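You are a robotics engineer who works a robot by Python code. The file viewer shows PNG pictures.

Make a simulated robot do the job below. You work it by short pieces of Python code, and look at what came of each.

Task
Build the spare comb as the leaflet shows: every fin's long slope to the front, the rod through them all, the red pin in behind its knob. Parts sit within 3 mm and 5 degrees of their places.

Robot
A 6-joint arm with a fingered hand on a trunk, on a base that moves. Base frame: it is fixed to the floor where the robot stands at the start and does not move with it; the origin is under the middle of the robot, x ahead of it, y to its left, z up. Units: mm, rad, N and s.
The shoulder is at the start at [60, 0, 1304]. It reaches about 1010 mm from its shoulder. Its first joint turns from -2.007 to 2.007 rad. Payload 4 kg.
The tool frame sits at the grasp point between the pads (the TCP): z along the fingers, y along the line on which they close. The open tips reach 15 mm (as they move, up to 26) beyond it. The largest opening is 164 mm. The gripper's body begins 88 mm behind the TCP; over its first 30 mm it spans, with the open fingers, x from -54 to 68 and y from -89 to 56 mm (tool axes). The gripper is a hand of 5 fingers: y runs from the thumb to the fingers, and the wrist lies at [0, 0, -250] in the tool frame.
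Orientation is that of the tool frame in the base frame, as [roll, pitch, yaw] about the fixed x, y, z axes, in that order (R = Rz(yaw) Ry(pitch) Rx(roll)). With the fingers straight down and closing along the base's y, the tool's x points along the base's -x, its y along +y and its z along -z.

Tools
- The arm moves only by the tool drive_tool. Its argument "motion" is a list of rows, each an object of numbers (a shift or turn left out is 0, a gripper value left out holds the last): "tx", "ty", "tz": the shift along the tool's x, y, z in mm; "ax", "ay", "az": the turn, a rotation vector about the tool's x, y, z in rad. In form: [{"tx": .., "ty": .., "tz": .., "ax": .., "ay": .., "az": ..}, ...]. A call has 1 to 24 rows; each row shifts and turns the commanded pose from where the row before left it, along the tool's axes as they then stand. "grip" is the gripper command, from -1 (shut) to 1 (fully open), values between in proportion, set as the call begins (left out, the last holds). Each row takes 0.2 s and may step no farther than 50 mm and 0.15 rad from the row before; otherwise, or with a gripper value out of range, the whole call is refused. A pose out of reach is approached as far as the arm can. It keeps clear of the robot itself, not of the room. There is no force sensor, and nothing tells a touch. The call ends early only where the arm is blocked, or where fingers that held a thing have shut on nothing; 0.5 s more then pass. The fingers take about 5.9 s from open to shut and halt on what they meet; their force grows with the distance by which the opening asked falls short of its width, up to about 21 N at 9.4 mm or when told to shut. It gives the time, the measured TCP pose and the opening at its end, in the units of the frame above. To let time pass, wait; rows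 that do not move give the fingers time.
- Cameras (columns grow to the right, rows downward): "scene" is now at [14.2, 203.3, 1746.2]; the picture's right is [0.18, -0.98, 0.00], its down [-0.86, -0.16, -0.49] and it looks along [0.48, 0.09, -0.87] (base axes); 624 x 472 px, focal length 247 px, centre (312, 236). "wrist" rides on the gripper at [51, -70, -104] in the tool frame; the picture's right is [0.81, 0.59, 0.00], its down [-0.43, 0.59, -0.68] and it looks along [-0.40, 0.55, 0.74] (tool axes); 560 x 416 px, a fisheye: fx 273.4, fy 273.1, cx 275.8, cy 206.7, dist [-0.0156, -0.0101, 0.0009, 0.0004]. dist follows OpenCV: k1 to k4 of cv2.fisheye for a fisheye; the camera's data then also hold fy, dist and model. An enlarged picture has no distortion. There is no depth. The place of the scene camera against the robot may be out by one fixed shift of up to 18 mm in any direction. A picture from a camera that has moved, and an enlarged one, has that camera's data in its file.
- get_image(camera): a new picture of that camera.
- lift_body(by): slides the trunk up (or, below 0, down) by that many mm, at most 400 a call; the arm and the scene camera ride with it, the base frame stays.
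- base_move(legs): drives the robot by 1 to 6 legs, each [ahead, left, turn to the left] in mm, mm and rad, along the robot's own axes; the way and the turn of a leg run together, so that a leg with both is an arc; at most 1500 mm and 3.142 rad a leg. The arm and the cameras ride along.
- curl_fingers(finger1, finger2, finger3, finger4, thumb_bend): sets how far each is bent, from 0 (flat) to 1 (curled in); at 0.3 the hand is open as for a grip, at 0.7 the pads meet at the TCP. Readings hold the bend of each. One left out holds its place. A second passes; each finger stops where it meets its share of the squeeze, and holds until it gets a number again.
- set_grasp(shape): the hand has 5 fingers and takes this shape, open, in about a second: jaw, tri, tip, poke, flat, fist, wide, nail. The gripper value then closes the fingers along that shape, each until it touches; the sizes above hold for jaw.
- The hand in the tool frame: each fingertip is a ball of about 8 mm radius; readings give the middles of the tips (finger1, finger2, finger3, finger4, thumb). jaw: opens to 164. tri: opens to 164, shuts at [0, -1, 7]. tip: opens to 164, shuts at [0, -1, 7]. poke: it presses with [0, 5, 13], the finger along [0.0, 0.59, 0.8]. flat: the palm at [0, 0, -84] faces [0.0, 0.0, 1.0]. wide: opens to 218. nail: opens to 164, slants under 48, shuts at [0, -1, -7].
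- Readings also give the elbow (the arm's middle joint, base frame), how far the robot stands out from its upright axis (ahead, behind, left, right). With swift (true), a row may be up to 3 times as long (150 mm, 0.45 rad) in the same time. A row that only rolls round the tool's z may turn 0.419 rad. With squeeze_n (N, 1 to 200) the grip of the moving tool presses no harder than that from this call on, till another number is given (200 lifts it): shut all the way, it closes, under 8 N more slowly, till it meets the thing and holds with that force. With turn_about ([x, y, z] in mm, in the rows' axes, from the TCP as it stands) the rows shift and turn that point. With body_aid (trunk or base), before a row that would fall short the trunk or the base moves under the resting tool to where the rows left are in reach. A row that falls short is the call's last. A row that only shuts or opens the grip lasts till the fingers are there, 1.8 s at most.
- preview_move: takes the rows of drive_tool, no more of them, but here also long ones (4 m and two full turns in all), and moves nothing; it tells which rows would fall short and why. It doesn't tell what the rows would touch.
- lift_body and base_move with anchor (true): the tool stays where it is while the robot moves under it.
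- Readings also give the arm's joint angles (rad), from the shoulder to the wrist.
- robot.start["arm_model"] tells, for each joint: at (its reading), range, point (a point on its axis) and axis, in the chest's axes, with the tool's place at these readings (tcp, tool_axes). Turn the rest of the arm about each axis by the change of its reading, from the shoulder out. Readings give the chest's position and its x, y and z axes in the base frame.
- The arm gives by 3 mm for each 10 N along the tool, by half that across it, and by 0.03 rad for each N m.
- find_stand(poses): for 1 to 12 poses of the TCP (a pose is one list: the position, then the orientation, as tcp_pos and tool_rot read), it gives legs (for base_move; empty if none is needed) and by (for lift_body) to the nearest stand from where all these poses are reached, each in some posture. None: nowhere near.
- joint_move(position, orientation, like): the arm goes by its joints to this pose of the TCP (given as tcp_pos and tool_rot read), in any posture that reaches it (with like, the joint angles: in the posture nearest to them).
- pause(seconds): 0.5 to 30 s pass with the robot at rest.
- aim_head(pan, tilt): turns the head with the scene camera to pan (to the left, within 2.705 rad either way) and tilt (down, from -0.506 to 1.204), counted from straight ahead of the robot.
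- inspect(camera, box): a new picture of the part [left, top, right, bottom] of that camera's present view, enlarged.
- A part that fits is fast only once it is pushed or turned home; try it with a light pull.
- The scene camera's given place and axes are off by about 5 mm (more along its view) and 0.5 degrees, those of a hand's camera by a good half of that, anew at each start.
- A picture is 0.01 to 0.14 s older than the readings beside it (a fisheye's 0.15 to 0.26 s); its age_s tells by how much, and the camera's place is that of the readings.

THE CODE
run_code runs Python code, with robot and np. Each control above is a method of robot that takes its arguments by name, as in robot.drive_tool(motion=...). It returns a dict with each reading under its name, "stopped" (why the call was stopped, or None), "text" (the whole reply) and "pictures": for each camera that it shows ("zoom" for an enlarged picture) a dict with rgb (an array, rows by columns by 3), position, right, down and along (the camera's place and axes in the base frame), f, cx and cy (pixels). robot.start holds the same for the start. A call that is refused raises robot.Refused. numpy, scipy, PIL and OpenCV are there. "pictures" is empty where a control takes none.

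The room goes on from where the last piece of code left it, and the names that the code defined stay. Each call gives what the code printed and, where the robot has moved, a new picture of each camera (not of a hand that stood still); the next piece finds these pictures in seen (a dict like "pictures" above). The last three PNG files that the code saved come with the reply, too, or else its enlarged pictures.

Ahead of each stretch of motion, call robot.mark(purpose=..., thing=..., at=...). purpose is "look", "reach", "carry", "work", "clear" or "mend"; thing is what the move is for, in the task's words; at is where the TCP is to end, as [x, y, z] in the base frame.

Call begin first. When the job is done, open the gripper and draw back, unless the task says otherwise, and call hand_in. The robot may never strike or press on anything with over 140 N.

Request:
begin()

```text
The code runs in /workdir/runs/start0.
time: 0.0
tcp_pos: [27.0, 439.6, 1102.8]
tool_rot: [-3.14, -0.001, 3.141]
opening: 163.7
shape: jaw
bend: [0.3, 0.3, 0.3, 0.3, 0.3]
fingertips: [[84.8, -27.8, 7.2], [53.2, 72.9, 7.0], [-53.1, 73.2, 6.9], [-84.5, -28.0, 6.9], [-0.2, -89.4, 6.4]]
joint angles: [-1.644, 0.293, 0.0, 2.122, 0.0, 0.724, 0.075]
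elbow: [53.9, 140.2, 1626.5]
trunk travel left (down, up): [-832.0, 158.0]
robot x, y, heading: [0.6, -0.2, -0.001]
stands out: [308.0, 308.0, 523.0, 308.0]
chest position: [-0.2, 3.1, 1304.1]
chest axes: [[1.0, 0.0, 0.0004], [0.0, 1.0, -0.0024], [-0.0004, 0.0024, 1.0]]
head pan, tilt: [0.18, 1.063]
at 0 s; pictures: scene, wrist
```

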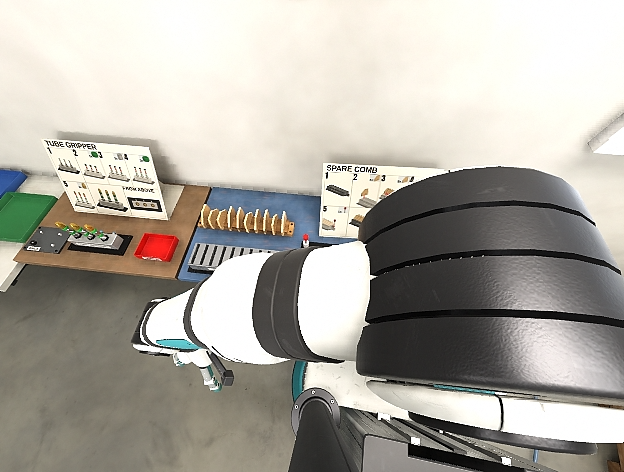

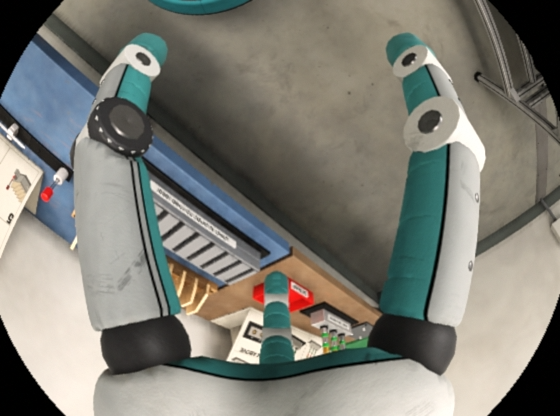

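```python
s=robot.start
for k,v in s.items():
    if k not in('pictures','text'): print(k,v)
for k,v in s['pictures'].items():
    print(k,{a:b for a,b in v.items() if a!='rgb'})
r=robot.inspect(camera='scene',box=[180,180,330,290])
r2=robot.inspect(camera='scene',box=[310,150,430,250])
print(r['text'])
```

```text
stopped None
time 0.0
tcp_pos [27.0, 439.6, 1102.8]
tool_rot [-3.14, -0.001, 3.141]
opening 163.7
shape jaw
bend [0.3, 0.3, 0.3, 0.3, 0.3]
fingertips [[84.8, -27.8, 7.2], [53.2, 72.9, 7.0], [-53.1, 73.2, 6.9], [-84.5, -28.0, 6.9], [-0.2, -89.4, 6.4]]
joint angles [-1.644, 0.293, 0.0, 2.122, 0.0, 0.724, 0.075]
elbow [53.9, 140.2, 1626.5]
trunk travel left (down, up) [-832.0, 158.0]
robot x, y, heading [0.6, -0.2, -0.001]
stands out [308.0, 308.0, 523.0, 308.0]
chest position [-0.2, 3.1, 1304.1]
chest axes [[1.0, 0.0, 0.0004], [0.0, 1.0, -0.0024], [-0.0004, 0.0024, 1.0]]
head pan, tilt [0.18, 1.063]
arm_model {'at': [-1.64497, 0.29339, 0.0, 2.12232, -0.00017, 0.72449, 0.07418], 'range': [[-1.95477, 1.95477], [-0.31416, 2.70526], [0.0, 0.0], [0.03491, 2.56563], [-2.86234, 2.86234], [-1.41372, 1.41372], [-3.00197, 3.00197]], 'point': [[60.5, -2.9, -99.7], [60.6, -3.1, 0.3], [58.3, 27.2, 101.7], [50.4, 135.0, 327.1], [41.8, 249.9, 256.4], [28.2, 432.3, 51.3], [28.2, 432.6, -18.7]], 'axis': [[-0.0004, 0.0024, -1.0], [-0.9973, -0.0741, 0.0003], [0.0, 0.0, 0.0], [-0.9973, -0.0741, 0.0003], [-0.0495, 0.6637, -0.7463], [-0.9972, -0.0742, 0.0001], [-0.0004, 0.0038, -1.0]], 'slides': [False, False, False, False, False, False, False], 'tcp': [28.1, 433.3, -198.7], 'tool_axes': [[-1.0, -0.0001, 0.0004], [-0.0001, 1.0, 0.0038], [-0.0004, 0.0038, -1.0]]}
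scene {'position': array([  14.2,  203.3, 1746.2]), 'right': array([ 0.1796, -0.9837,  0.0024]), 'down': array([-0.8592, -0.158 , -0.4866]), 'along': array([ 0.479 ,  0.0853, -0.8736]), 'f': 246.8, 'cx': 312.0, 'cy': 236.0, 'age_s': 0.043}
wrist {'position': array([ -23.9,  368.9, 1207. ]), 'right': array([-8.090e-01,  5.878e-01, -1.000e-04]), 'down': array([0.4329, 0.5957, 0.6766]), 'along': array([ 0.3977,  0.5474, -0.7364]), 'f': 273.4, 'cx': 275.8, 'cy': 206.7, 'fy': 273.1, 'dist': array([-0.0156, -0.0101,  0.0009,  0.0004]), 'model': 'fisheye', 'age_s': 0.212}
4.16 times; it has an f, cx and cy of its own
at 0 s; pictures: 002_zoom.png, 003_zoom.png
```

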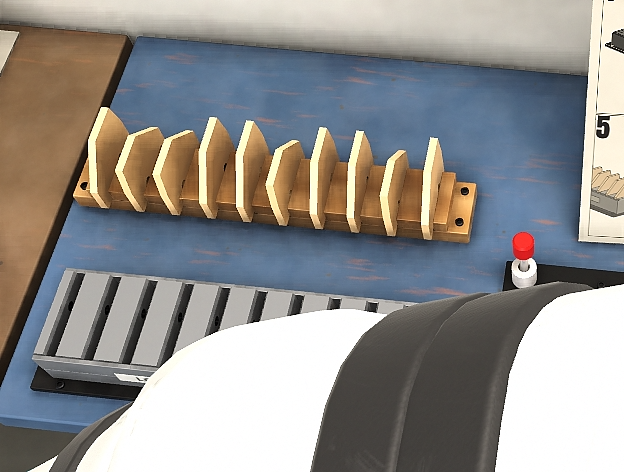

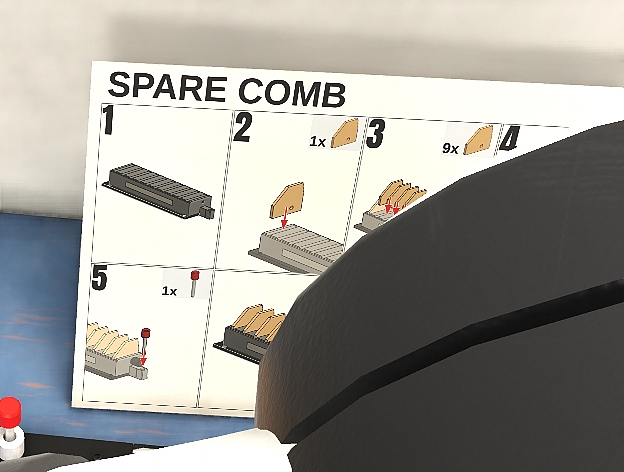

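```python
import cv2, numpy as np
from PIL import Image
from scipy.spatial.transform import Rotation as Rot
from scipy.optimize import least_squares
np.set_printoptions(precision=3,suppress=True,linewidth=160)
def ray(p,u,v):
    if p.get('model')=='fisheye':
        K=np.array([[p['f'],0,p['cx']],[0,p['fy'],p['cy']],[0,0,1.]])
        x,y=cv2.fisheye.undistortPoints(np.array([[[u,v]]],float),K,np.array(p['dist'],float))[0,0]
    else:
        x=(u-p['cx'])/p['f'];y=(v-p['cy'])/p.get('fy',p['f'])
    d=x*np.array(p['right'])+y*np.array(p['down'])+np.array(p['along'])
    return np.array(p['position'],float),d/np.linalg.norm(d)
def proj(p,X):
    X=np.atleast_2d(np.array(X,float))-np.array(p['position'])
    c=np.stack([X@np.array(p['right']),X@np.array(p['down']),X@np.array(p['along'])],1)
    if p.get('model')=='fisheye':
        r=np.hypot(c[:,0],c[:,1]);th=np.arctan2(r,c[:,2]);k=p['dist']
        td=th*(1+k[0]*th**2+k[1]*th**4+k[2]*th**6+k[3]*th**8)
        return np.stack([p['cx']+p['f']*td*c[:,0]/r,p['cy']+p['fy']*td*c[:,1]/r],1)
    return np.stack([p['cx']+p['f']*c[:,0]/c[:,2],p['cy']+p.get('fy',p['f'])*c[:,1]/c[:,2]],1)
def onz(p,u,v,z):
    o,d=ray(p,u,v);return o+d*(z-o[2])/d[2]
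def tri(*obs):
    A=np.zeros((3,3));b=np.zeros(3);R=[]
    for p,u,v in obs:
        o,d=ray(p,u,v);M=np.eye(3)-np.outer(d,d);A+=M;b+=M@o;R.append((o,M))
    X=np.linalg.solve(A,b)
    return X,[round(float(np.linalg.norm(M@(X-o))),1) for o,M in R]
S0=s['pictures']['scene'];W0=s['pictures']['wrist']
Z0=r['pictures']['zoom'];Z1=r2['pictures']['zoom']
print(tri((Z0,523,243),(W0,47,194)))
print(tri((Z0,33,388),(W0,272,262)))
r=robot.inspect(camera='wrist',box=[130,160,300,330]);ZW0=r['pictures']['zoom']
r=robot.inspect(camera='wrist',box=[0,90,120,260]);ZW1=r['pictures']['zoom']
r=robot.inspect(camera='scene',box=[195,190,299,250]);Z2=r['pictures']['zoom']
```

```text
(array([463.703, 308.036, 913.186]), [0.1, 0.1])
(array([251.345, 720.341, 881.872]), [8.9, 8.9])
at 0 s; pictures: 004_zoom.png, 005_zoom.png, 006_zoom.png
```

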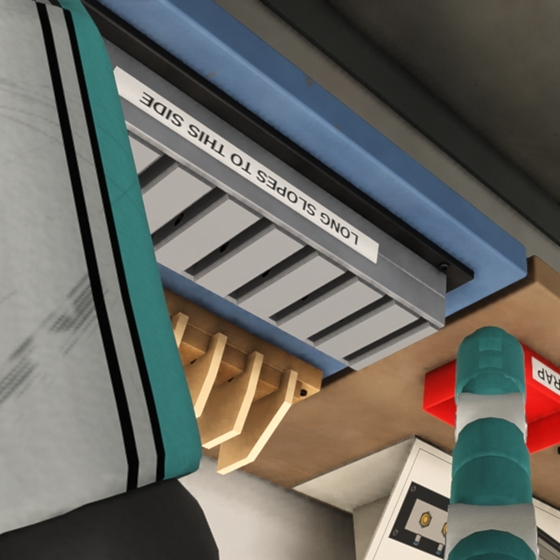

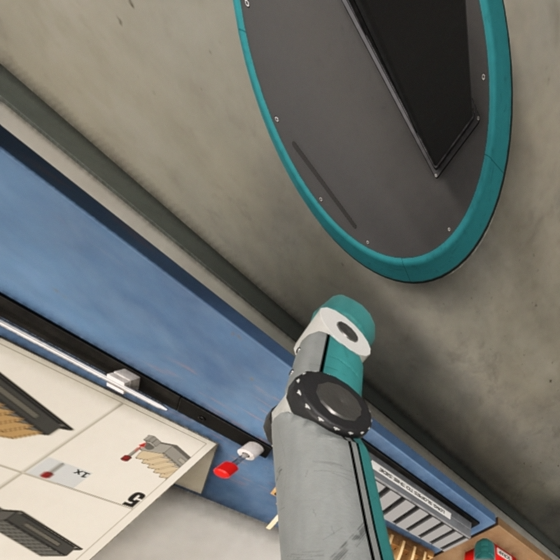

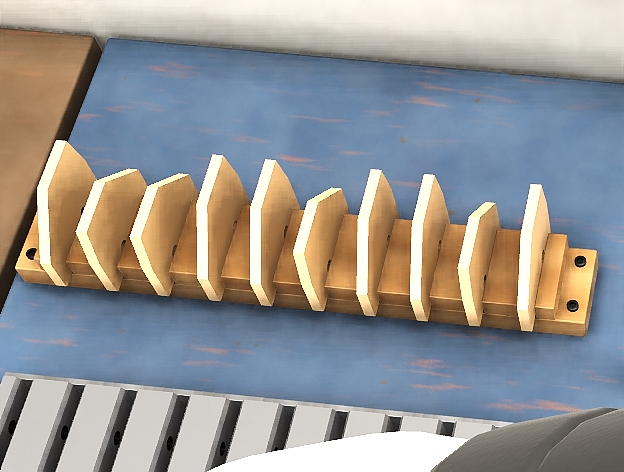

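```python
print('base top FL',tri((Z0,33,357),(ZW0,444,326)))
print('base top BL',tri((Z0,65,269),(ZW0,355,371)))
print('plate FL',tri((Z0,31,388),(ZW0,473,273)))
print('screw',tri((Z0,60,386),(ZW0,443,267)))
print('rack screw',tri((Z2,31,254),(ZW0,303,393)))
for n,(u,v) in dict(rFL=(16,272),rFR=(587,324),rBR=(599,250),s1=(580,261),s2=(573,305)).items(): print(n,onz(Z2,u,v,850))
for u,v in [(178,279),(211,188),(322,195)]: print(onz(S0,u,v,835))
print(onz(Z1,73,408,835))
```

```text
base top FL (array([278.479, 722.875, 893.063]), [4.8, 4.8])
base top BL (array([366.732, 726.881, 897.153]), [3.1, 3.1])
plate FL (array([266.707, 743.308, 838.271]), [3.3, 3.3])
screw (array([269.618, 709.832, 852.114]), [3.4, 3.4])
rack screw (array([474.755, 768.596, 861.228]), [3.2, 3.2])
rFL [465.569 777.028 850.   ]
rFR [497.397 370.51  850.   ]
rBR [558.256 375.235 850.   ]
s1 [546.771 386.56  850.   ]
s2 [510.534 383.448 850.   ]
[234.278 765.27  835.   ]
[683.17  809.171 835.   ]
[737.275 285.71  835.   ]
[517.333 261.272 835.   ]
at 0 s; pictures: none, as the robot has not moved
```

```python
for u,v in [(478,77),(540,120),(540,215),(480,245),(485,10)]: print(onz(W0,u,v,0))
for u,v in [(0,292),(0,470),(100,470),(280,470)]: print('scene floor',onz(S0,u,v,0))
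r=robot.inspect(camera='wrist',box=[380,0,560,260])
r=robot.inspect(camera='scene',box=[318,158,422,236]);Z3=r['pictures']['zoom']
r=robot.inspect(camera='wrist',box=[0,110,80,240]);ZW2=r['pictures']['zoom']
poses=[[500,750,930,np.pi,0,np.pi],[500,750,1020,np.pi,0,np.pi],[325,700,930,np.pi,0,np.pi],[350,400,930,np.pi,0,np.pi],[350,400,1020,np.pi,0,np.pi],[380,0,880,np.pi,0,np.pi],[490,0,880,np.pi,0,np.pi]]
print(robot.find_stand(poses=poses)['text'])
```

```text
[-776.738 1140.953    0.   ]
[-1298.192  1673.883     0.   ]
[-1420.4    2892.051     0.   ]
[-602.903 2748.795    0.   ]
[-977.642  806.802    0.   ]
scene floor [ 115.034 2490.812   -0.   ]
scene floor [-720.153 1742.086    0.   ]
scene floor [-625.645 1222.644    0.   ]
scene floor [-455.183  285.741    0.   ]
legs: [[0.0, 300.0, 0.0]]
by: 0.0
at 0 s; pictures: scene, wrist, 007_zoom.png, 008_zoom.png, 009_zoom.png
```

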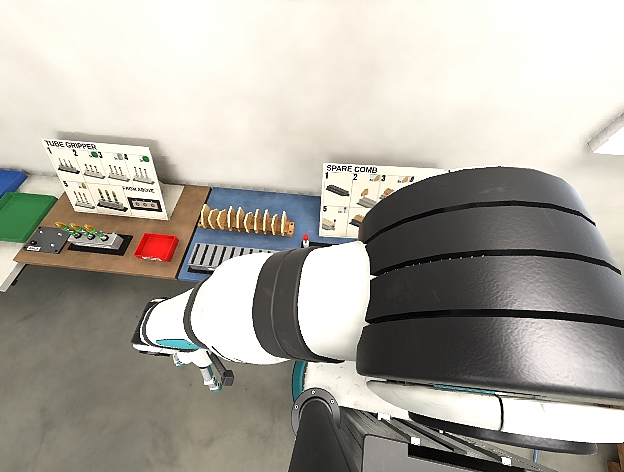

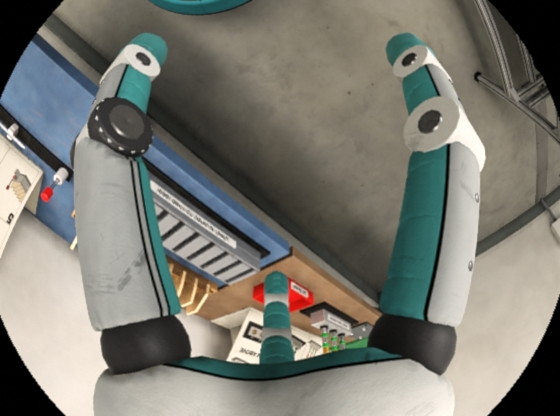

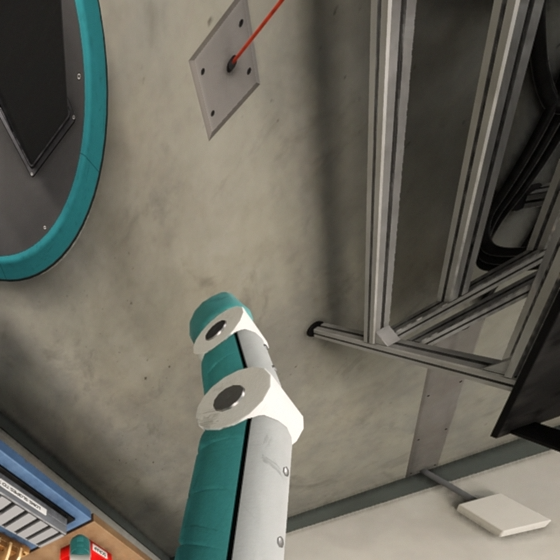

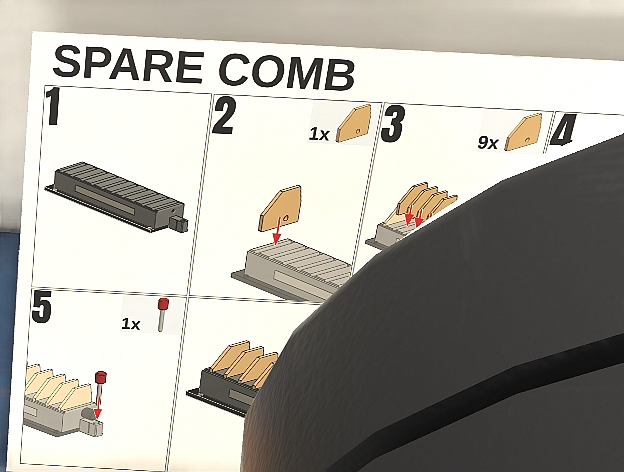

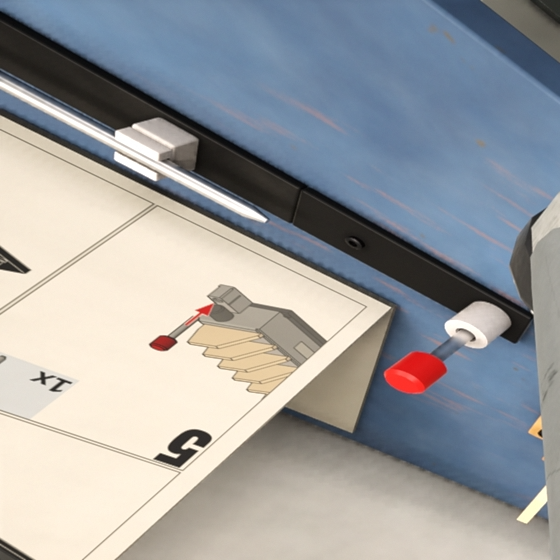

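```python
r=robot.inspect(camera='wrist',box=[380,0,560,260]);p=r['pictures']['zoom']
for u,v in [(232,63),(211,139),(190,65),(259,87),(313,328)]: print(onz(p,u,v,0))
am=s['arm_model']
def fk(q,full=False):
    T=np.eye(4);pts=[]
    for i in range(7):
        a=np.array(am['axis'][i]);P=np.array(am['point'][i])
        pts.append(T[:3,:3]@P+T[:3,3])
        if np.linalg.norm(a)<.5: continue
        R=Rot.from_rotvec(a/np.linalg.norm(a)*(q[i]-am['at'][i])).as_matrix()
        M=np.eye(4);M[:3,:3]=R;M[:3,3]=P-R@P;T=T@M
    p=T[:3,:3]@np.array(am['tcp'])+T[:3,3];R=T[:3,:3]@np.array(am['tool_axes']).T
    return (p,R,np.array(pts)) if full else (p,R)
def ik(p,R,chest,heading=0,q0=None):
    Rc=Rot.from_euler('z',heading).as_matrix()
    p=Rc.T@(np.array(p)-np.array(chest));R=Rc.T@R
    if q0 is None: q0=[-np.arctan2(p[1],p[0]-60),.5,0,1.8,0,.8,0]
    def f(q):
        a,b=fk(q);return np.r_[(a-p)/100,Rot.from_matrix(b@R.T).as_rotvec(),q[2]]
    o=least_squares(f,q0);return o.x,o.cost
def Rdown(yaw,tilt=0):
    # tool y along base y turned by yaw; tilt about that y axis
    return Rot.from_euler('z',yaw).as_matrix()@Rot.from_euler('y',tilt).as_matrix()@np.diag([-1.,1,-1])
for ch in ([0,300,1304],[-80,330,1304],[-80,330,1204]):
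  print(ch)
  for P in poses:
    q,c=ik(P[:3],Rdown(0.078),ch);print(P[:3],q,round(c,4),fk(q,True)[2][3]+ch)
```

```text
[-604.104  271.355   -0.   ]
[-527.379  359.064    0.   ]
[-511.579  207.475    0.   ]
[-658.016  352.134    0.   ]
[-770.662 1131.179    0.   ]
[0, 300, 1304]
[500, 750, 930] [-0.8    1.049 -0.     1.336 -0.003  0.758 -0.846] 0.0 [ 287.17   529.903 1446.872]
[500, 750, 1020] [-0.801  0.879  0.     1.39  -0.003  0.874 -0.847] 0.0 [ 267.153  509.247 1499.742]
[325, 700, 930] [-0.99   0.777  0.     1.927 -0.004  0.44  -0.655] 0.0 [ 211.641  526.214 1529.152]
[350, 400, 930] [-0.341  0.581  0.     2.456 -0.023  0.105 -1.285] 0.0 [ 273.815  371.872 1577.937]
[350, 400, 1020] [-0.342  0.263  0.     2.521 -0.007  0.358 -1.3  ] 0.0 [ 182.406  339.352 1634.945]
[380, 0, 880] [ 0.749  0.844  0.     2.023 -0.006  0.272 -2.393] 0.0 [ 272.649   99.072 1508.956]
[490, 0, 880] [ 0.605  0.952 -0.     1.735 -0.004  0.452 -2.251] 0.0 [ 315.543  119.973 1476.581]
[-80, 330, 1304]
[500, 750, 930] [-0.683  1.149  0.     1.132 -0.003  0.862 -0.964] 0.0 [ 242.639  539.841 1413.575]
[500, 750, 1020] [-0.683  0.984 -0.     1.192 -0.003  0.967 -0.964] 0.0 [ 225.154  525.576 1467.617]
[325, 700, 930] [-0.825  0.815 -0.     1.838 -0.004  0.49  -0.82 ] 0.0 [ 173.042  534.514 1518.349]
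[350, 400, 930] [-0.195  0.643  0.     2.259 -0.01   0.24  -1.444] 0.0 [ 218.706  373.12  1563.391]
[350, 400, 1020] [-0.195  0.379  0.     2.315 -0.006  0.447 -1.448] 0.0 [ 144.219  358.4   1617.669]
[380, 0, 880] [ 0.686  0.944  0.     1.756 -0.004  0.44  -2.332] 0.0 [ 219.268  130.908 1479.25 ]
[490, 0, 880] [ 0.571  1.096  0.     1.401 -0.003  0.643 -2.217] 0.0 [ 259.618  147.304 1430.287]
[-80, 330, 1204]
[500, 750, 930] [-0.683  0.968 -0.     1.195 -0.003  0.98  -0.964] 0.0 [ 223.068  523.876 1372.707]
[500, 750, 1020] [-0.684  0.842 -0.     1.179 -0.002  1.122 -0.964] 0.0 [ 204.806  509.006 1410.508]
[325, 700, 930] [-0.825  0.593 -0.     1.89  -0.003  0.66  -0.821] 0.0 [ 136.373  494.796 1475.416]
[350, 400, 930] [-0.195  0.351 -0.     2.318 -0.005  0.473 -1.449] 0.0 [ 135.58   356.691 1522.196]
[350, 400, 1020] [-0.196  0.123 -0.     2.303 -0.004  0.715 -1.45 ] 0.0 [  61.215  341.96  1549.616]
[380, 0, 880] [ 0.686  0.712  0.     1.843 -0.003  0.585 -2.332] 0.0 [ 181.774  161.584 1445.507]
[490, 0, 880] [ 0.571  0.888 -0.     1.492 -0.003  0.76  -2.218] 0.0 [ 231.618  165.25  1396.229]
at 0 s; pictures: 012_zoom.png
```

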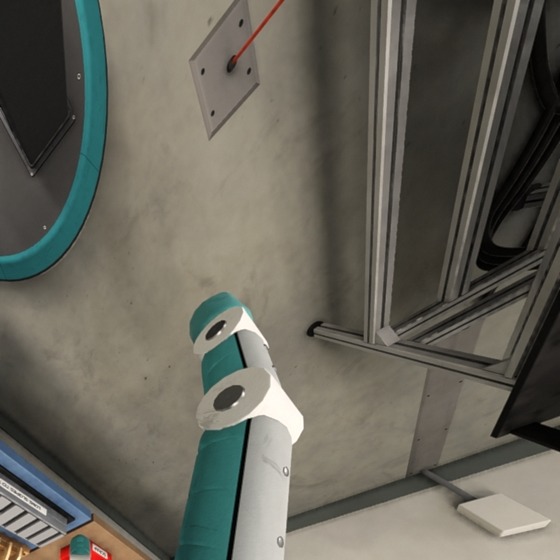

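```python
robot.mark(purpose='reach',thing='first fin',at=[-33,770,1103])
r=robot.base_move(legs=[[-60,330,0]])
print(r['text'])
```

```text
time: 2.9
tcp_pos: [-33.3, 767.1, 1103.8]
tool_rot: [3.141, 0.001, 3.139]
opening: 163.7
shape: jaw
bend: [0.3, 0.3, 0.3, 0.3, 0.3]
fingertips: [[84.8, -27.8, 7.2], [53.2, 72.9, 7.0], [-53.1, 73.2, 6.9], [-84.5, -28.0, 6.9], [-0.2, -89.4, 6.4]]
joint angles: [-1.646, 0.291, 0.0, 2.126, -0.002, 0.724, 0.075]
elbow: [-10.2, 466.7, 1630.5]
trunk travel left (down, up): [-832.0, 158.0]
robot x, y, heading: [-61.0, 328.1, -0.004]
stands out: [308.0, 323.0, 522.0, 308.0]
chest position: [-61.7, 332.0, 1304.1]
chest axes: [[1.0, -0.0015, 0.0004], [0.0015, 1.0, -0.0019], [-0.0004, 0.0019, 1.0]]
head pan, tilt: [0.18, 1.063]
at 3 s; pictures: scene, wrist
```

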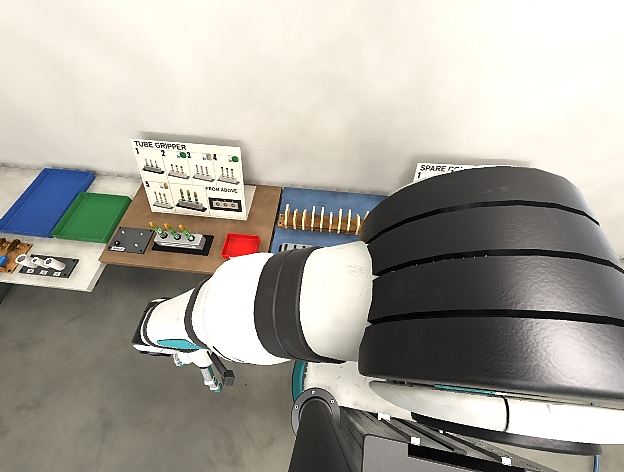

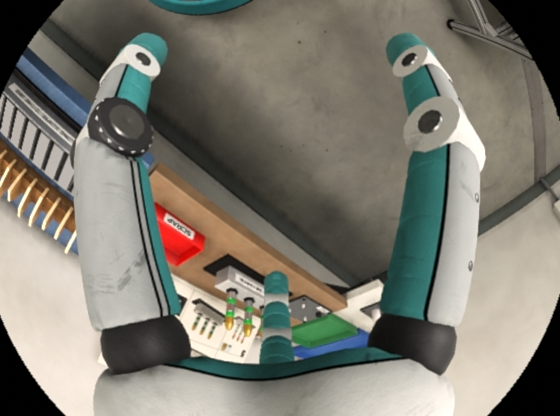

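```python
last=r
S1=seen['scene'];W1=seen['wrist']
def zoom(cam,box): return robot.inspect(camera=cam,box=[int(round(b)) for b in box])['pictures']['zoom']
Z4=zoom('scene',[272,184,376,262])
ZW3=zoom('wrist',[0,140,90,260])
ZW4=zoom('wrist',[0,60,100,210])
print({a:b for a,b in ZW3.items() if a!='rgb'})
```

```text
{'position': array([ -85.4,  696. , 1206.1]), 'right': array([-0.809,  0.587,  0.001]), 'down': array([0.433, 0.595, 0.677]), 'along': array([ 0.397,  0.548, -0.736]), 'f': 588.3, 'cx': 1041.8, 'cy': 306.9, 'age_s': 0.202}
at 3 s; pictures: 015_zoom.png, 016_zoom.png, 017_zoom.png
```

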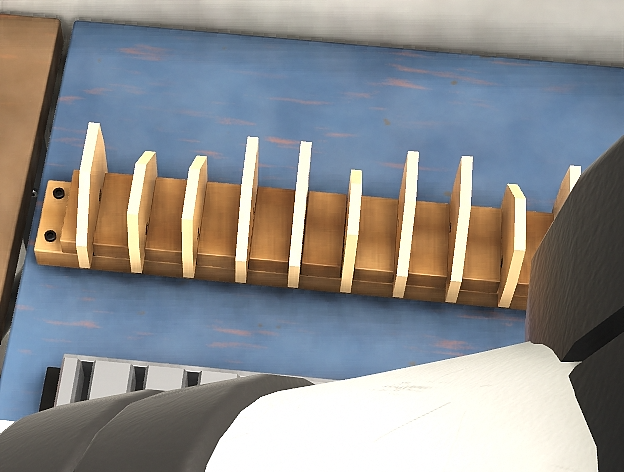

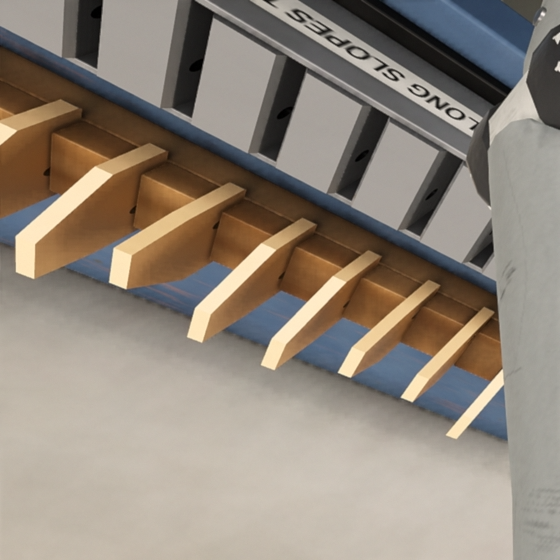

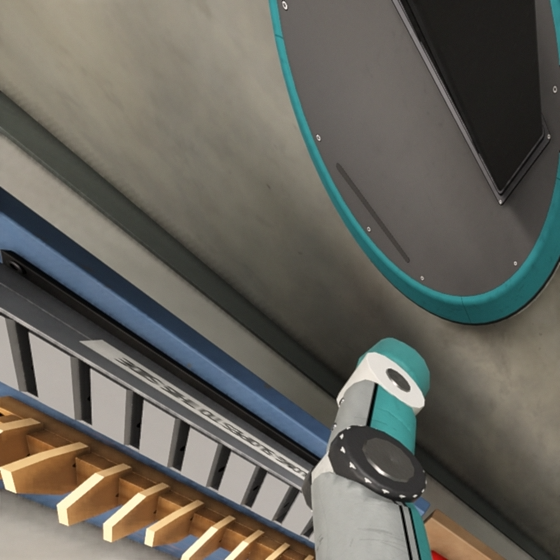

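```python
for n,a,b in [(1,(61,141),(94,123)),(4,(217,155),(252,137)),(5,(271,160),(306,142)),(7,(376,170),(413,152)),(8,(429,175),(467,157)),(10,(536,185),(575,166)),('screw',(31,254),(50,236)),('f1 bottom',(61,286),(85,268)),('tablecorner',(107,39),(75,21))]:
    print(n,tri((Z2,*a),(Z4,*b)))
print(tri((Z0,65,269),(Z4,65,354)))
print(tri((Z2,429,175),(Z4,467,157),(ZW3,118,288)))
print(tri((Z2,376,170),(Z4,413,152),(ZW3,118,288)))
print(tri((Z2,271,160),(Z4,306,142),(ZW3,195,340)))
print(tri((Z2,61,141),(Z4,94,123),(ZW3,451,437)))
```

```text
1 (array([525.293, 733.67 , 936.005]), [0.1, 0.1])
4 (array([533.744, 626.924, 935.126]), [0.0, 0.0])
5 (array([537.286, 590.707, 933.652]), [0.1, 0.1])
7 (array([541.881, 519.003, 933.972]), [0.1, 0.1])
8 (array([544.22 , 483.048, 934.138]), [0.1, 0.1])
10 (array([550.333, 411.409, 933.019]), [0.1, 0.1])
screw (array([469.287, 757.423, 873.863]), [0.1, 0.1])
f1 bottom (array([449.423, 728.01 , 872.132]), [0.0, 0.0])
tablecorner (array([676.548, 790.867, 852.743]), [0.1, 0.1])
(array([364.469, 718.046, 906.95 ]), [0.5, 0.5])
(array([584.026, 505.199, 887.098]), [8.6, 25.6, 31.7])
(array([564.394, 530.078, 904.416]), [2.8, 11.6, 11.3])
(array([539.313, 591.721, 930.624]), [0.4, 0.8, 0.4])
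(array([529.667, 737.223, 929.347]), [0.8, 1.9, 1.2])
at 3 s; pictures: none, as the robot has not moved
```

```python
from scipy.spatial.transform import Slerp
def pose_of(r): return np.array(r['tcp_pos'],float),Rot.from_euler('xyz',r['tool_rot']).as_matrix()
CP,CR=pose_of(last)
CR=Rdown(-0.002)
LOG=[]
def gripval(w): return float(np.clip(w/82-1,-1,1))
def rows_from(poses,p0,R0):
    rows=[]
    for p,R in poses:
        t=R0.T@(p-p0);a=Rot.from_matrix(R0.T@R).as_rotvec()
        rows.append(dict(tx=float(t[0]),ty=float(t[1]),tz=float(t[2]),ax=float(a[0]),ay=float(a[1]),az=float(a[2])))
        p0,R0=p,R
    return rows
def rounded(pts,rad):
    pts=[np.array(p,float) for p in pts];out=[pts[0]]
    for i in range(1,len(pts)-1):
        a,b,c=pts[i-1],pts[i],pts[i+1]
        la,lc=np.linalg.norm(a-b),np.linalg.norm(c-b)
        ra=min(rad,la*(.5 if i>1 else 1));rc=min(rad,lc*(.5 if i<len(pts)-2 else 1))
        A=b+(a-b)/la*ra;C=b+(c-b)/lc*rc
        for t in np.linspace(0,1,12): out.append((1-t)**2*A+2*t*(1-t)*b+t*t*C)
    out.append(pts[-1]);return np.array(out)
def plan(way,R=None,step=35,rad=25,dyaw=None,rot_span=(0,1),n=None,astep=0.14):
    """smooth path from the commanded pose through way; turn spread over rot_span of the time"""
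    P=rounded([CP]+list(way),rad);d=np.r_[0,np.cumsum(np.linalg.norm(np.diff(P,axis=0),axis=1))]
    if R is None: R=CR
    Rb=CR if dyaw is None else Rot.from_euler('z',dyaw).as_matrix()@CR
    rv=Rot.from_matrix(Rb.T@R).as_rotvec()
    for N in ([n] if n else range(1,60)):
        t=np.arange(1,N+1)/N
        e=lambda t:0.35*t+0.65*(3*t*t-2*t**3)
        sN=e(t)*d[-1]
        u=np.clip((t-rot_span[0])/(rot_span[1]-rot_span[0]),0,1);u=0.75*u+0.25*(3*u*u-2*u**3)
        out=[]
        for si,ui in zip(sN,u):
            p=np.array([np.interp(si,d,P[:,k]) for k in range(3)])
            Ri=CR@Rot.from_rotvec(rv*ui).as_matrix()
            if dyaw is not None: Ri=Rot.from_euler('z',dyaw*ui).as_matrix()@Ri
            out.append((p,Ri))
        rows=rows_from(out,CP,CR)
        if max(np.linalg.norm([w['tx'],w['ty'],w['tz']]) for w in rows)<=step and max(np.linalg.norm([w['ax'],w['ay'],w['az']]) for w in rows)<=astep: break
    return out,rows
def run(out,rows,quiet=False,**kw):
    global CP,CR,last
    for i in range(0,len(rows),24):
        last=robot.drive_tool(motion=rows[i:i+24],**kw)
        CP,CR=out[min(i+24,len(rows))-1]
        p,R=pose_of(last)
        LOG.append((CP.copy(),CR.copy(),{k:v for k,v in last.items() if k!='pictures'},{k:v for k,v in last['pictures'].get('wrist',{}).items() if k!='rgb'}))
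        if not quiet: print('t',last['time'],'rows',len(rows[i:i+24]),'cmd',CP,'err',p-CP,'rot err',Rot.from_matrix(R@CR.T).as_rotvec(),'open',last['opening'],'stopped',last['stopped'])
        if last['stopped']:
            print(last['text']);CP,CR=p,R;raise RuntimeError('stopped')
    return last
def go(way,R=None,grip=None,squeeze_n=None,**kw):
    if np.ndim(way)==1: way=[way]
    out,rows=plan(way,R,**kw);k={}
    if grip is not None:k['grip']=grip
    if squeeze_n is not None:k['squeeze_n']=squeeze_n
    return run(out,rows,**k)
YAW=0.077
robot.mark(purpose='reach',thing='first fin',at=[310,650,1030])
r=robot.set_grasp(shape='tri');print(r['fingertips'],r['bend'])
r=go([310,650,1030],Rdown(YAW),grip=gripval(30),step=30)
print(r['text'])
```

```text
[[109.2, -34.8, -8.2], [53.2, 72.9, 7.0], [-53.1, 73.2, 6.9], [-108.9, -35.0, -8.2], [-0.2, -89.4, 6.4]] [0.09, 0.3, 0.3, 0.09, 0.19]
t 8.2 rows 17 cmd [ 310.  650. 1030.] err [ 1.9 -0.8 -4. ] rot err [-0.004 -0.    -0.002] open 30.4 stopped None
time: 8.2
tcp_pos: [311.9, 649.2, 1026.0]
tool_rot: [-3.138, 0.0, -3.067]
opening: 30.4
shape: tri
bend: [0.0, 0.63, 0.63, 0.0, 0.63]
fingertips: [[113.4, -36.6, -10.4], [14.4, 18.9, 5.3], [-12.8, 18.1, 5.7], [-113.6, -36.7, -10.7], [-0.2, -22.9, 5.7]]
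joint angles: [-0.799, 0.478, 0.0, 2.103, -0.003, 0.562, -0.843]
elbow: [135.7, 470.2, 1600.8]
joints allow a turn about the tool's z of: [3.84, -2.094]
trunk travel left (down, up): [-832.0, 158.0]
robot x, y, heading: [-61.0, 328.1, -0.004]
stands out: [499.0, 323.0, 384.0, 308.0]
chest position: [-60.6, 332.0, 1302.8]
chest axes: [[1.0, -0.0016, -0.0008], [0.0016, 1.0, -0.0021], [0.0008, 0.0021, 1.0]]
head pan, tilt: [0.18, 1.063]
at 8 s; pictures: scene, wrist
```

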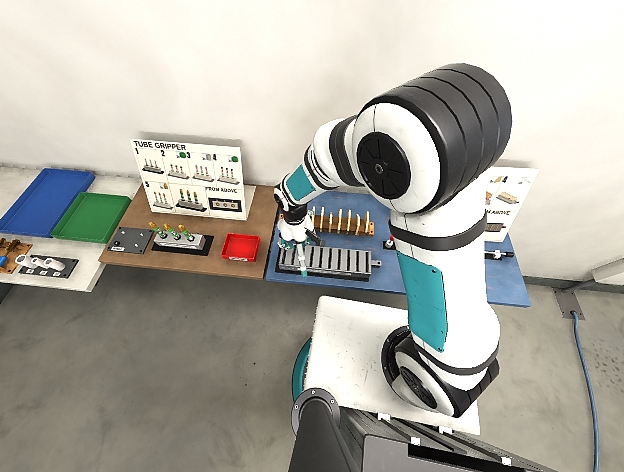

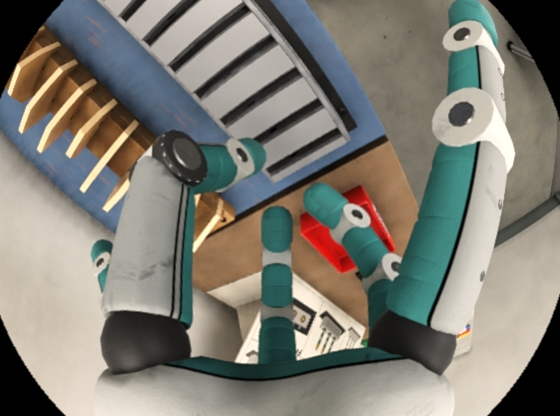

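```python
S2=seen['scene'];W2=seen['wrist'];L2=last
def tool2base(X,r=None):
    p,R=pose_of(r or last);return np.array(X)@R.T+p
print(proj(W2,tool2base(last['fingertips'])))
print(W2['position'],tool2base([51,-70,-104]))
Z5=zoom('scene',[274,205,386,289])
ZW5=zoom('wrist',[150,110,410,320])
ZW6=zoom('wrist',[180,30,370,200])
```

```text
[[461.767  16.798]
 [316.419 195.975]
 [274.613 215.846]
 [103.976 247.645]
 [245.365 155.412]]
[ 265.   575.5 1131.8] [ 266.231  575.967 1130.251]
at 8 s; pictures: 021_zoom.png, 022_zoom.png, 023_zoom.png
```

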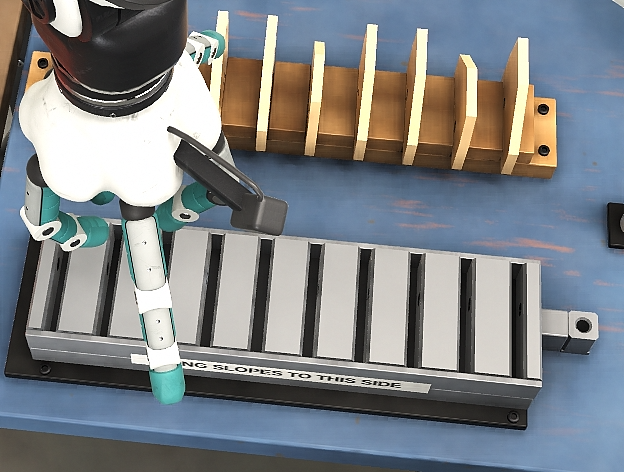

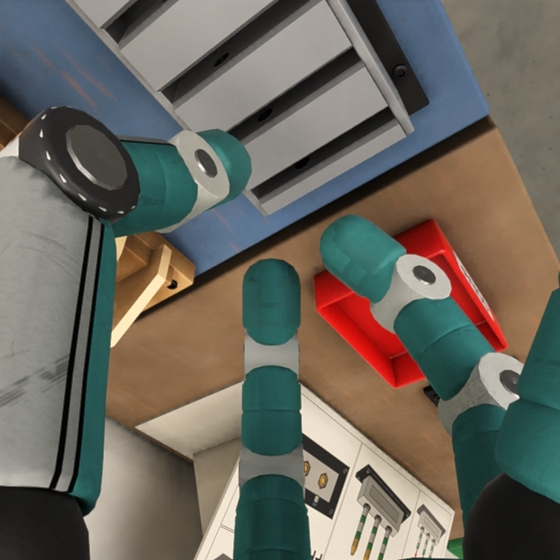

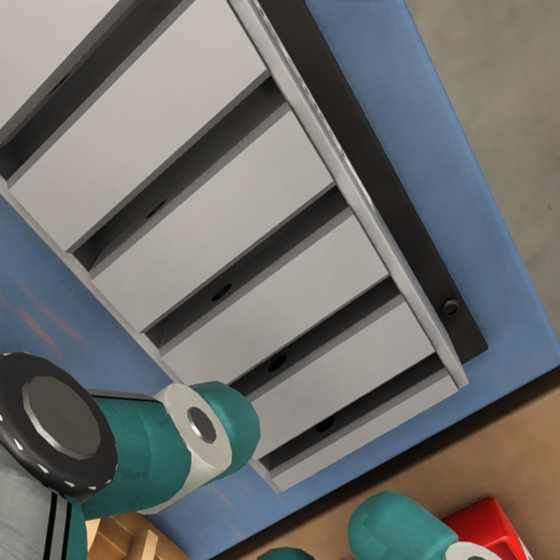

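```python
RT=np.array([[0.809,0.5878,0],[-0.4329,0.5957,-0.6766],[-0.3977,0.5474,0.7364]]).T  # camera axes in tool
def toolcam(p):
    q=dict(p);q.update(position=np.array([51,-70,-104.]),right=RT[:,0],down=RT[:,1],along=RT[:,2]);return q
def onplane(p,u,v,n,c):
    o,d=ray(p,u,v);n=np.array(n,float);return o+d*(c-o@n)/(d@n)
T5=toolcam(ZW5)
print('thumb distal joint',onplane(T5,206,162,[1,0,0],9.5),'rim',onplane(T5,186,131,[1,0,0],8.5),onplane(T5,226,196,[1,0,0],8.5))
print('thumb mid joint',onplane(T5,96,157,[1,0,0],12),'rim',onplane(T5,55,107,[1,0,0],11),onplane(T5,134,208,[1,0,0],11))
print('thumb tip',onplane(T5,221,162,[1,0,0],0))
n2=[0.809,-0.588,0]
print('f2 distal joint',onplane(T5,424,275,n2,9.5),'rim',onplane(T5,402,258,n2,8.5),onplane(T5,446,296,n2,8.5))
print('f2 mid joint',onplane(T5,510,381,n2,10.5))
print('f2 tip',onplane(T5,352,246,n2,0))
print(proj(T5,last['fingertips']))
print('FL',tri((Z5,25,331),(ZW6,467,383),(Z0,33,357),(ZW0,444,326)))
print('BL',tri((ZW6,279,492),(Z0,65,269),(ZW0,355,371),(Z4,65,354)))
for n,uv in dict(FL=(25,331),FR=(542,385),BR=(542,260),pinhole=(584,325)).items(): print(n,onz(Z5,*uv,903))
```

```text
thumb distal joint [  9.5   -34.162 -17.202] rim [  8.5   -39.853 -12.054] [  8.5   -26.473 -19.202]
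thumb mid joint [ 12.    -55.145 -45.954] rim [ 11.    -62.358 -42.293] [ 11.    -46.952 -47.48 ]
thumb tip [  0.    -20.95    9.255]
f2 distal joint [ 30.339  25.585 -12.413] rim [26.933 22.6   -6.449] [ 32.804  30.678 -17.22 ]
f2 mid joint [ 38.626  35.287 -41.989]
f2 tip [14.748 20.291  4.434]
[[ 834.027 -308.205]
 [ 348.149  241.576]
 [ 269.457  278.745]
 [-105.934  351.884]
 [ 214.479  164.506]]
FL (array([272.698, 714.334, 904.766]), [5.1, 4.5, 5.5, 6.2])
BL (array([362.014, 721.14 , 904.287]), [4.0, 3.5, 4.2, 4.7])
FL [278.699 714.072 903.   ]
FR [301.93  376.005 903.   ]
BR [391.78  381.656 903.   ]
pinhole [348.961 351.294 903.   ]
at 8 s; pictures: none, as the robot has not moved
```

```python
import time
def capture(box=(0,0,420,312),tw=93,th=69):
    tiles=[]
    nx=int(np.ceil((box[2]-box[0]-tw)/(tw-6)))+1;ny=int(np.ceil((box[3]-box[1]-tw)/(tw-6)))+1
    for x in np.linspace(box[0],box[2]-tw,nx):
        for y in np.linspace(box[1],box[3]-tw,ny):
            try:
                z=zoom('wrist',[x,y,x+tw,y+tw]);z['box']=(x,y,x+tw,y+tw);tiles.append(z)
            except robot.Refused as e: pass
    return tiles
t0=time.time()
ZW7=zoom('wrist',[0,60,100,160]);ZW8=zoom('wrist',[50,110,150,215]);ZW9=zoom('wrist',[170,185,250,265])
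print(time.time()-t0, [(z['f'],z['rgb'].shape) for z in (ZW5,ZW6,ZW7,ZW8,ZW9)])
```

```text
1.6357383728027344 [(502.9, (560, 560, 3)), (644.4, (560, 560, 3)), (288.6, (560, 560, 3)), (799.6, (560, 560, 3)), (1743.5, (560, 560, 3))]
at 8 s; pictures: 024_zoom.png, 025_zoom.png, 026_zoom.png
```

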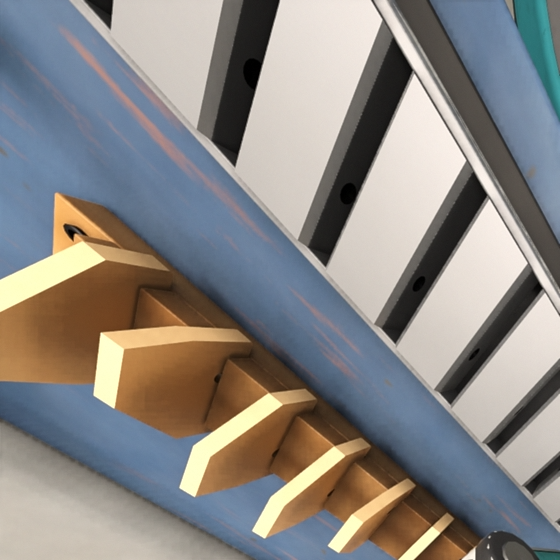

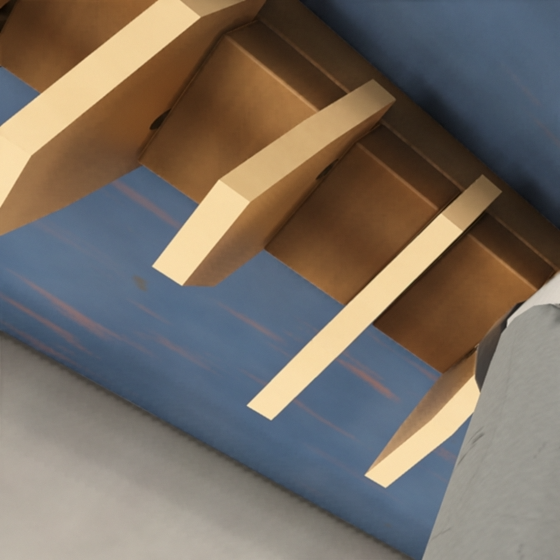

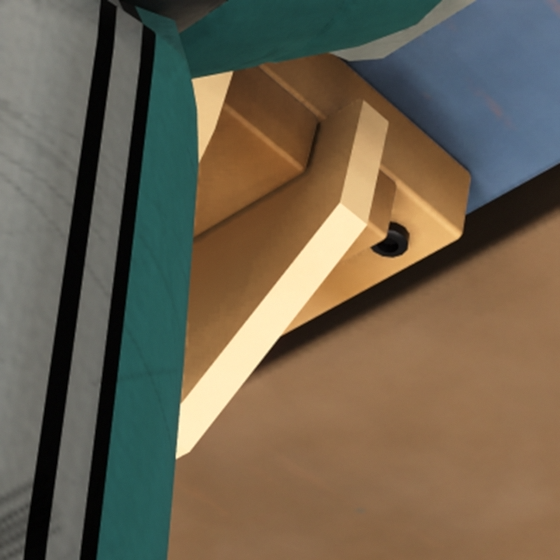

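```python
PR={} # name:(prior mean, sigma)
VAL={}
def par(n,m,sg):
    PR[n]=(m,sg);VAL.setdefault(n,m)
for n,m,sg in [('rx',492,20),('ry',732,20),('rz',868,20),('ryaw',.077,.05),('rp',36,2),('L',82,20),('H',62,20),('h1',35,20),('h2',40,20),('ua',10,20),('ub',30,20),('t',6,3),
  ('cx',322,20),('cy',705,20),('cz',903,20),('cyaw',.07,.05),('cp',34,3),('cW',45,5),('cE',14,5),('cE2',14,5)]: par(n,m,sg)
for c,sp,sr in (('w',2.5,.005),('s',10,.008)):
    for i in range(6): par(f'{c}{i}',0,sp if i<3 else sr)
for i in range(1,11): par(f'fu{i}',0,.5);par(f'fv{i}',0,.2)
def shot(name,sp=.7,sr=.0012):
    for i in range(6): par(f'{name}_{i}',0,sp if i<3 else sr)
def cam(p,name,V=None):
    V=V or VAL;c=name[0].lower()
    R=np.array([p['right'],p['down'],p['along']]).T
    U,_,Vt=np.linalg.svd(R);R=U@Vt
    m=np.array([V[f'{c}{i}'] for i in range(6)]);e=np.array([V.get(f'{name}_{i}',0) for i in range(6)])
    R2=Rot.from_rotvec(e[3:]).as_matrix()@R@Rot.from_rotvec(m[3:]).as_matrix()
    q=dict(p);q.update(position=np.array(p['position'])+R@m[:3]+e[:3],right=R2[:,0],down=R2[:,1],along=R2[:,2]);return q
def Rz(a): return np.array([[np.cos(a),-np.sin(a),0],[np.sin(a),np.cos(a),0],[0,0,1.]])
def prof(V): return dict(b1=(-V['L']/2,0),h1=(-V['L']/2,V['h1']),ua=(V['ua'],V['H']),ub=(V['ub'],V['H']),h2=(V['L']/2,V['h2']),b2=(V['L']/2,0))
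FLIP={2,3,6,9}
def rackpt(V,u,v,z): return np.array([V['rx'],V['ry'],V['rz']])+Rz(V['ryaw'])@np.array([u,v,z])
def combpt(V,u,v,z): return np.array([V['cx'],V['cy'],V['cz']])+Rz(V['cyaw'])@np.array([u,v,z])
def F(i,k,sd):
    def f(V):
        u,z=prof(V)[k]
        return rackpt(V,(-u if i in FLIP else u)+V[f'fu{i}'],-V['rp']*(i-1)+sd*V['t']/2+V[f'fv{i}'],z)
    return f
CFL=lambda V:combpt(V,-V['cW'],V['cE'],0);CBL=lambda V:combpt(V,V['cW'],V['cE'],0)
CFR=lambda V:combpt(V,-V['cW'],-9*V['cp']-V['cE'],0);CBR=lambda V:combpt(V,V['cW'],-9*V['cp']-V['cE'],0)
OBS=[]
def add(name,p,lst,sg=1.5):
    if f'{name}_0' not in PR: shot(name)
    OBS.append((name,p,lst,sg))
def pair(i,k,a,b): return [(F(i,k,-1),a),(F(i,k,1),b)]
for n in('S0','W0'): shot(n,1.5,.002)
add('W2',ZW9,pair(1,'b1',(363,100),(387,122))+pair(1,'h1',(340,201),(366,223))+[(F(1,'ua',1),(189,451))])
add('W2',ZW8,pair(5,'b1',(483,175),(501,191))+pair(5,'h1',(444,215),(464,230))+pair(5,'ub',(247,405),(271,420))+pair(6,'b2',(373,80),(396,100))+pair(6,'ub',(220,180),(249,201))+pair(6,'ua',(152,265),(183,285))+pair(4,'ub',(365,473),(386,488))+[(F(7,'ua',1),(31,155)),(F(7,'h1',1),(199,17))])
add('W2',ZW7,pair(9,'ub',(100,333),(123,347))+pair(9,'ua',(94,395),(114,409))+[(F(9,'h2',1),(190,340))]+pair(9,'b2',(238,331),(251,343))+pair(8,'ub',(180,486),(195,496))+pair(8,'h1',(270,393),(284,404))+pair(8,'b1',(305,389),(315,400))+pair(7,'ub',(253,529),(266,538)))
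add('W1',ZW3,pair(5,'ub',(187,338),(203,343))+pair(4,'ub',(261,365),(275,369))+pair(6,'ua',(110,285),(127,289))+pair(6,'ub',(113,250),(131,256))+pair(7,'ub',(16,273),(35,278))+pair(1,'ub',(446,435),(456,439))+pair(6,'b2',(231,183),(246,190))+pair(7,'b1',(151,143),(167,151)))
add('S0',Z2,[(F(i,'ub',0),a) for i,a in [(1,(61,141)),(4,(217,155)),(5,(271,160)),(7,(376,170)),(8,(429,175)),(10,(536,185))]]+[(F(1,'b1',0),(61,286))])
add('S1',Z4,[(F(i,'ub',0),a) for i,a in [(1,(94,123)),(4,(252,137)),(5,(306,142)),(7,(413,152)),(8,(467,157)),(10,(575,166))]]+[(F(1,'b1',0),(85,268)),(CBL,(65,354))])
add('S2',Z5,[(F(i,'ub',0),a) for i,a in [(4,(223,11)),(5,(272,15)),(7,(372,24)),(8,(422,29)),(10,(523,38))]]+[(CFL,(25,331)),(CFR,(542,385)),(CBR,(542,260))])
add('W2',ZW6,[(CFL,(468,383)),(CBL,(279,492))],2.5)
add('S0',Z0,[(CFL,(33,357)),(CBL,(65,269))],2)
add('W0',ZW0,[(CFL,(444,326)),(CBL,(355,371))],2)
def solve(free=None,obs=None,verbose=True):
    obs=obs or OBS
    names=[n for n in PR if free is None or n in free]
    def res(x):
        V=dict(VAL);V.update(zip(names,x));out=[]
        for name,p,lst,sg in obs:
            c=cam(p,name,V)
            out.append(((proj(c,[f(V) for f,_ in lst])-np.array([a for _,a in lst]))/sg).ravel())
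        out.append(np.array([(V[n]-PR[n][0])/PR[n][1] for n in names]))
        return np.concatenate(out)
    o=least_squares(res,[VAL[n] for n in names],x_scale=[min(PR[n][1],1) for n in names],loss='soft_l1',f_scale=2,max_nfev=30)
    VAL.update(zip(names,o.x));sd=dict(zip(names,np.sqrt(np.diag(np.linalg.inv(o.jac.T@o.jac)))))
    if verbose:
        for name,p,lst,sg in obs:
            e=np.linalg.norm(proj(cam(p,name),[f(VAL) for f,_ in lst])-np.array([a for _,a in lst]),axis=1);print(name,round(np.sqrt((e**2).mean()),1),round(e.max(),1),end=' | ')
        print();print(', '.join(f'{n}={VAL[n]:.4g}±{sd[n]:.1g}' for n in names if '_' not in n))
solve()
```

```text
W2 0.6 0.9 | W2 1.3 2.9 | W2 1.1 2.2 | W1 1.0 2.1 | S0 0.6 1.0 | S1 0.5 0.8 | S2 0.6 1.1 | W2 1.2 1.3 | S0 1.3 1.4 | W0 1.2 1.3 | 
rx=485.4±3, ry=734.7±3, rz=874.8±3, ryaw=0.07059±0.004, rp=36.09±0.2, L=80.7±0.9, H=65.06±0.4, h1=28.07±0.3, h2=36.32±0.8, ua=-4.958±0.3, ub=35.12±0.3, t=6.894±0.1, cx=316.5±3, cy=704.4±5, cz=907.9±3, cyaw=0.0723±0.004, cp=34.56±1, cW=44.88±0.5, cE=14.33±5, cE2=14±5, w0=-0.7183±2, w1=-0.05227±2, w2=0.6602±2, w3=-0.007325±0.003, w4=-0.004092±0.003, w5=-8.413e-05±0.003, s0=-3.933±5, s1=4.971±6, s2=-9.974±4, s3=0.002268±0.006, s4=0.0008404±0.004, s5=-0.0009293±0.003, fu1=-0.07981±0.4, fv1=-0.06332±0.2, fu2=1.059e-21±0.5, fv2=-6.461e-21±0.2, fu3=-4.241e-20±0.5, fv3=-1.181e-20±0.2, fu4=-0.1016±0.4, fv4=-0.001101±0.2, fu5=0.005693±0.3, fv5=0.08301±0.1, fu6=0.07353±0.3, fv6=0.08879±0.1, fu7=0.04558±0.3, fv7=-0.01441±0.1, fu8=-0.0989±0.4, fv8=-0.04569±0.2, fu9=0.1173±0.4, fv9=-0.04622±0.2, fu10=0.03407±0.4, fv10=0.001709±0.2
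at 8 s; pictures: none, as the robot has not moved
```

```python
YAW=0.072
tgt=rackpt(VAL,10,0,VAL['H']+32)
robot.mark(purpose='reach',thing='first fin',at=tgt.tolist())
r=go([tgt+[-10,-5,40],tgt],Rdown(YAW),grip=gripval(17),step=30,rad=60)
print(r['fingertips'],r['chest position'])
```

```text
t 11.3 rows 10 cmd [495.388 735.391 971.865] err [-0.788 -0.191 -1.965] rot err [-0.004 -0.     0.003] open 16.5 stopped None
[[106.5, -35.2, -6.0], [8.9, 12.7, 7.3], [-10.1, 13.2, 6.8], [-113.6, -36.7, -10.7], [0.1, -16.4, 7.3]] [-59.0, 332.1, 1302.8]
at 11 s; pictures: scene, wrist
```

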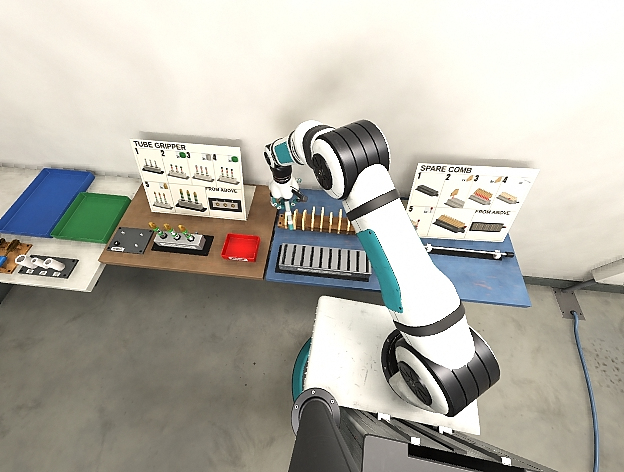

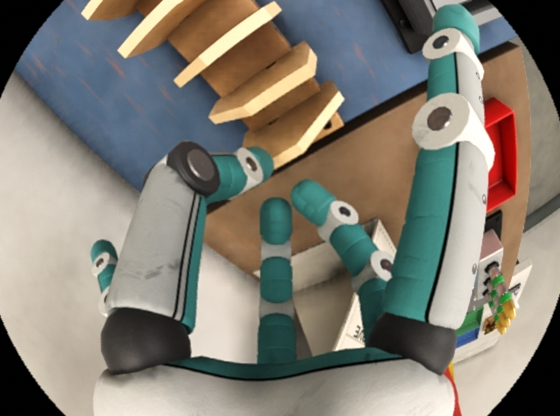

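```python
S3=seen['scene'];W3=seen['wrist'];L3=last
Z6=zoom('scene',[410,158,484,242]);Z7=zoom('scene',[462,160,545,245]);Z8=zoom('scene',[405,210,525,300])
```

```text
at 11 s; pictures: 029_zoom.png, 030_zoom.png, 031_zoom.png
```

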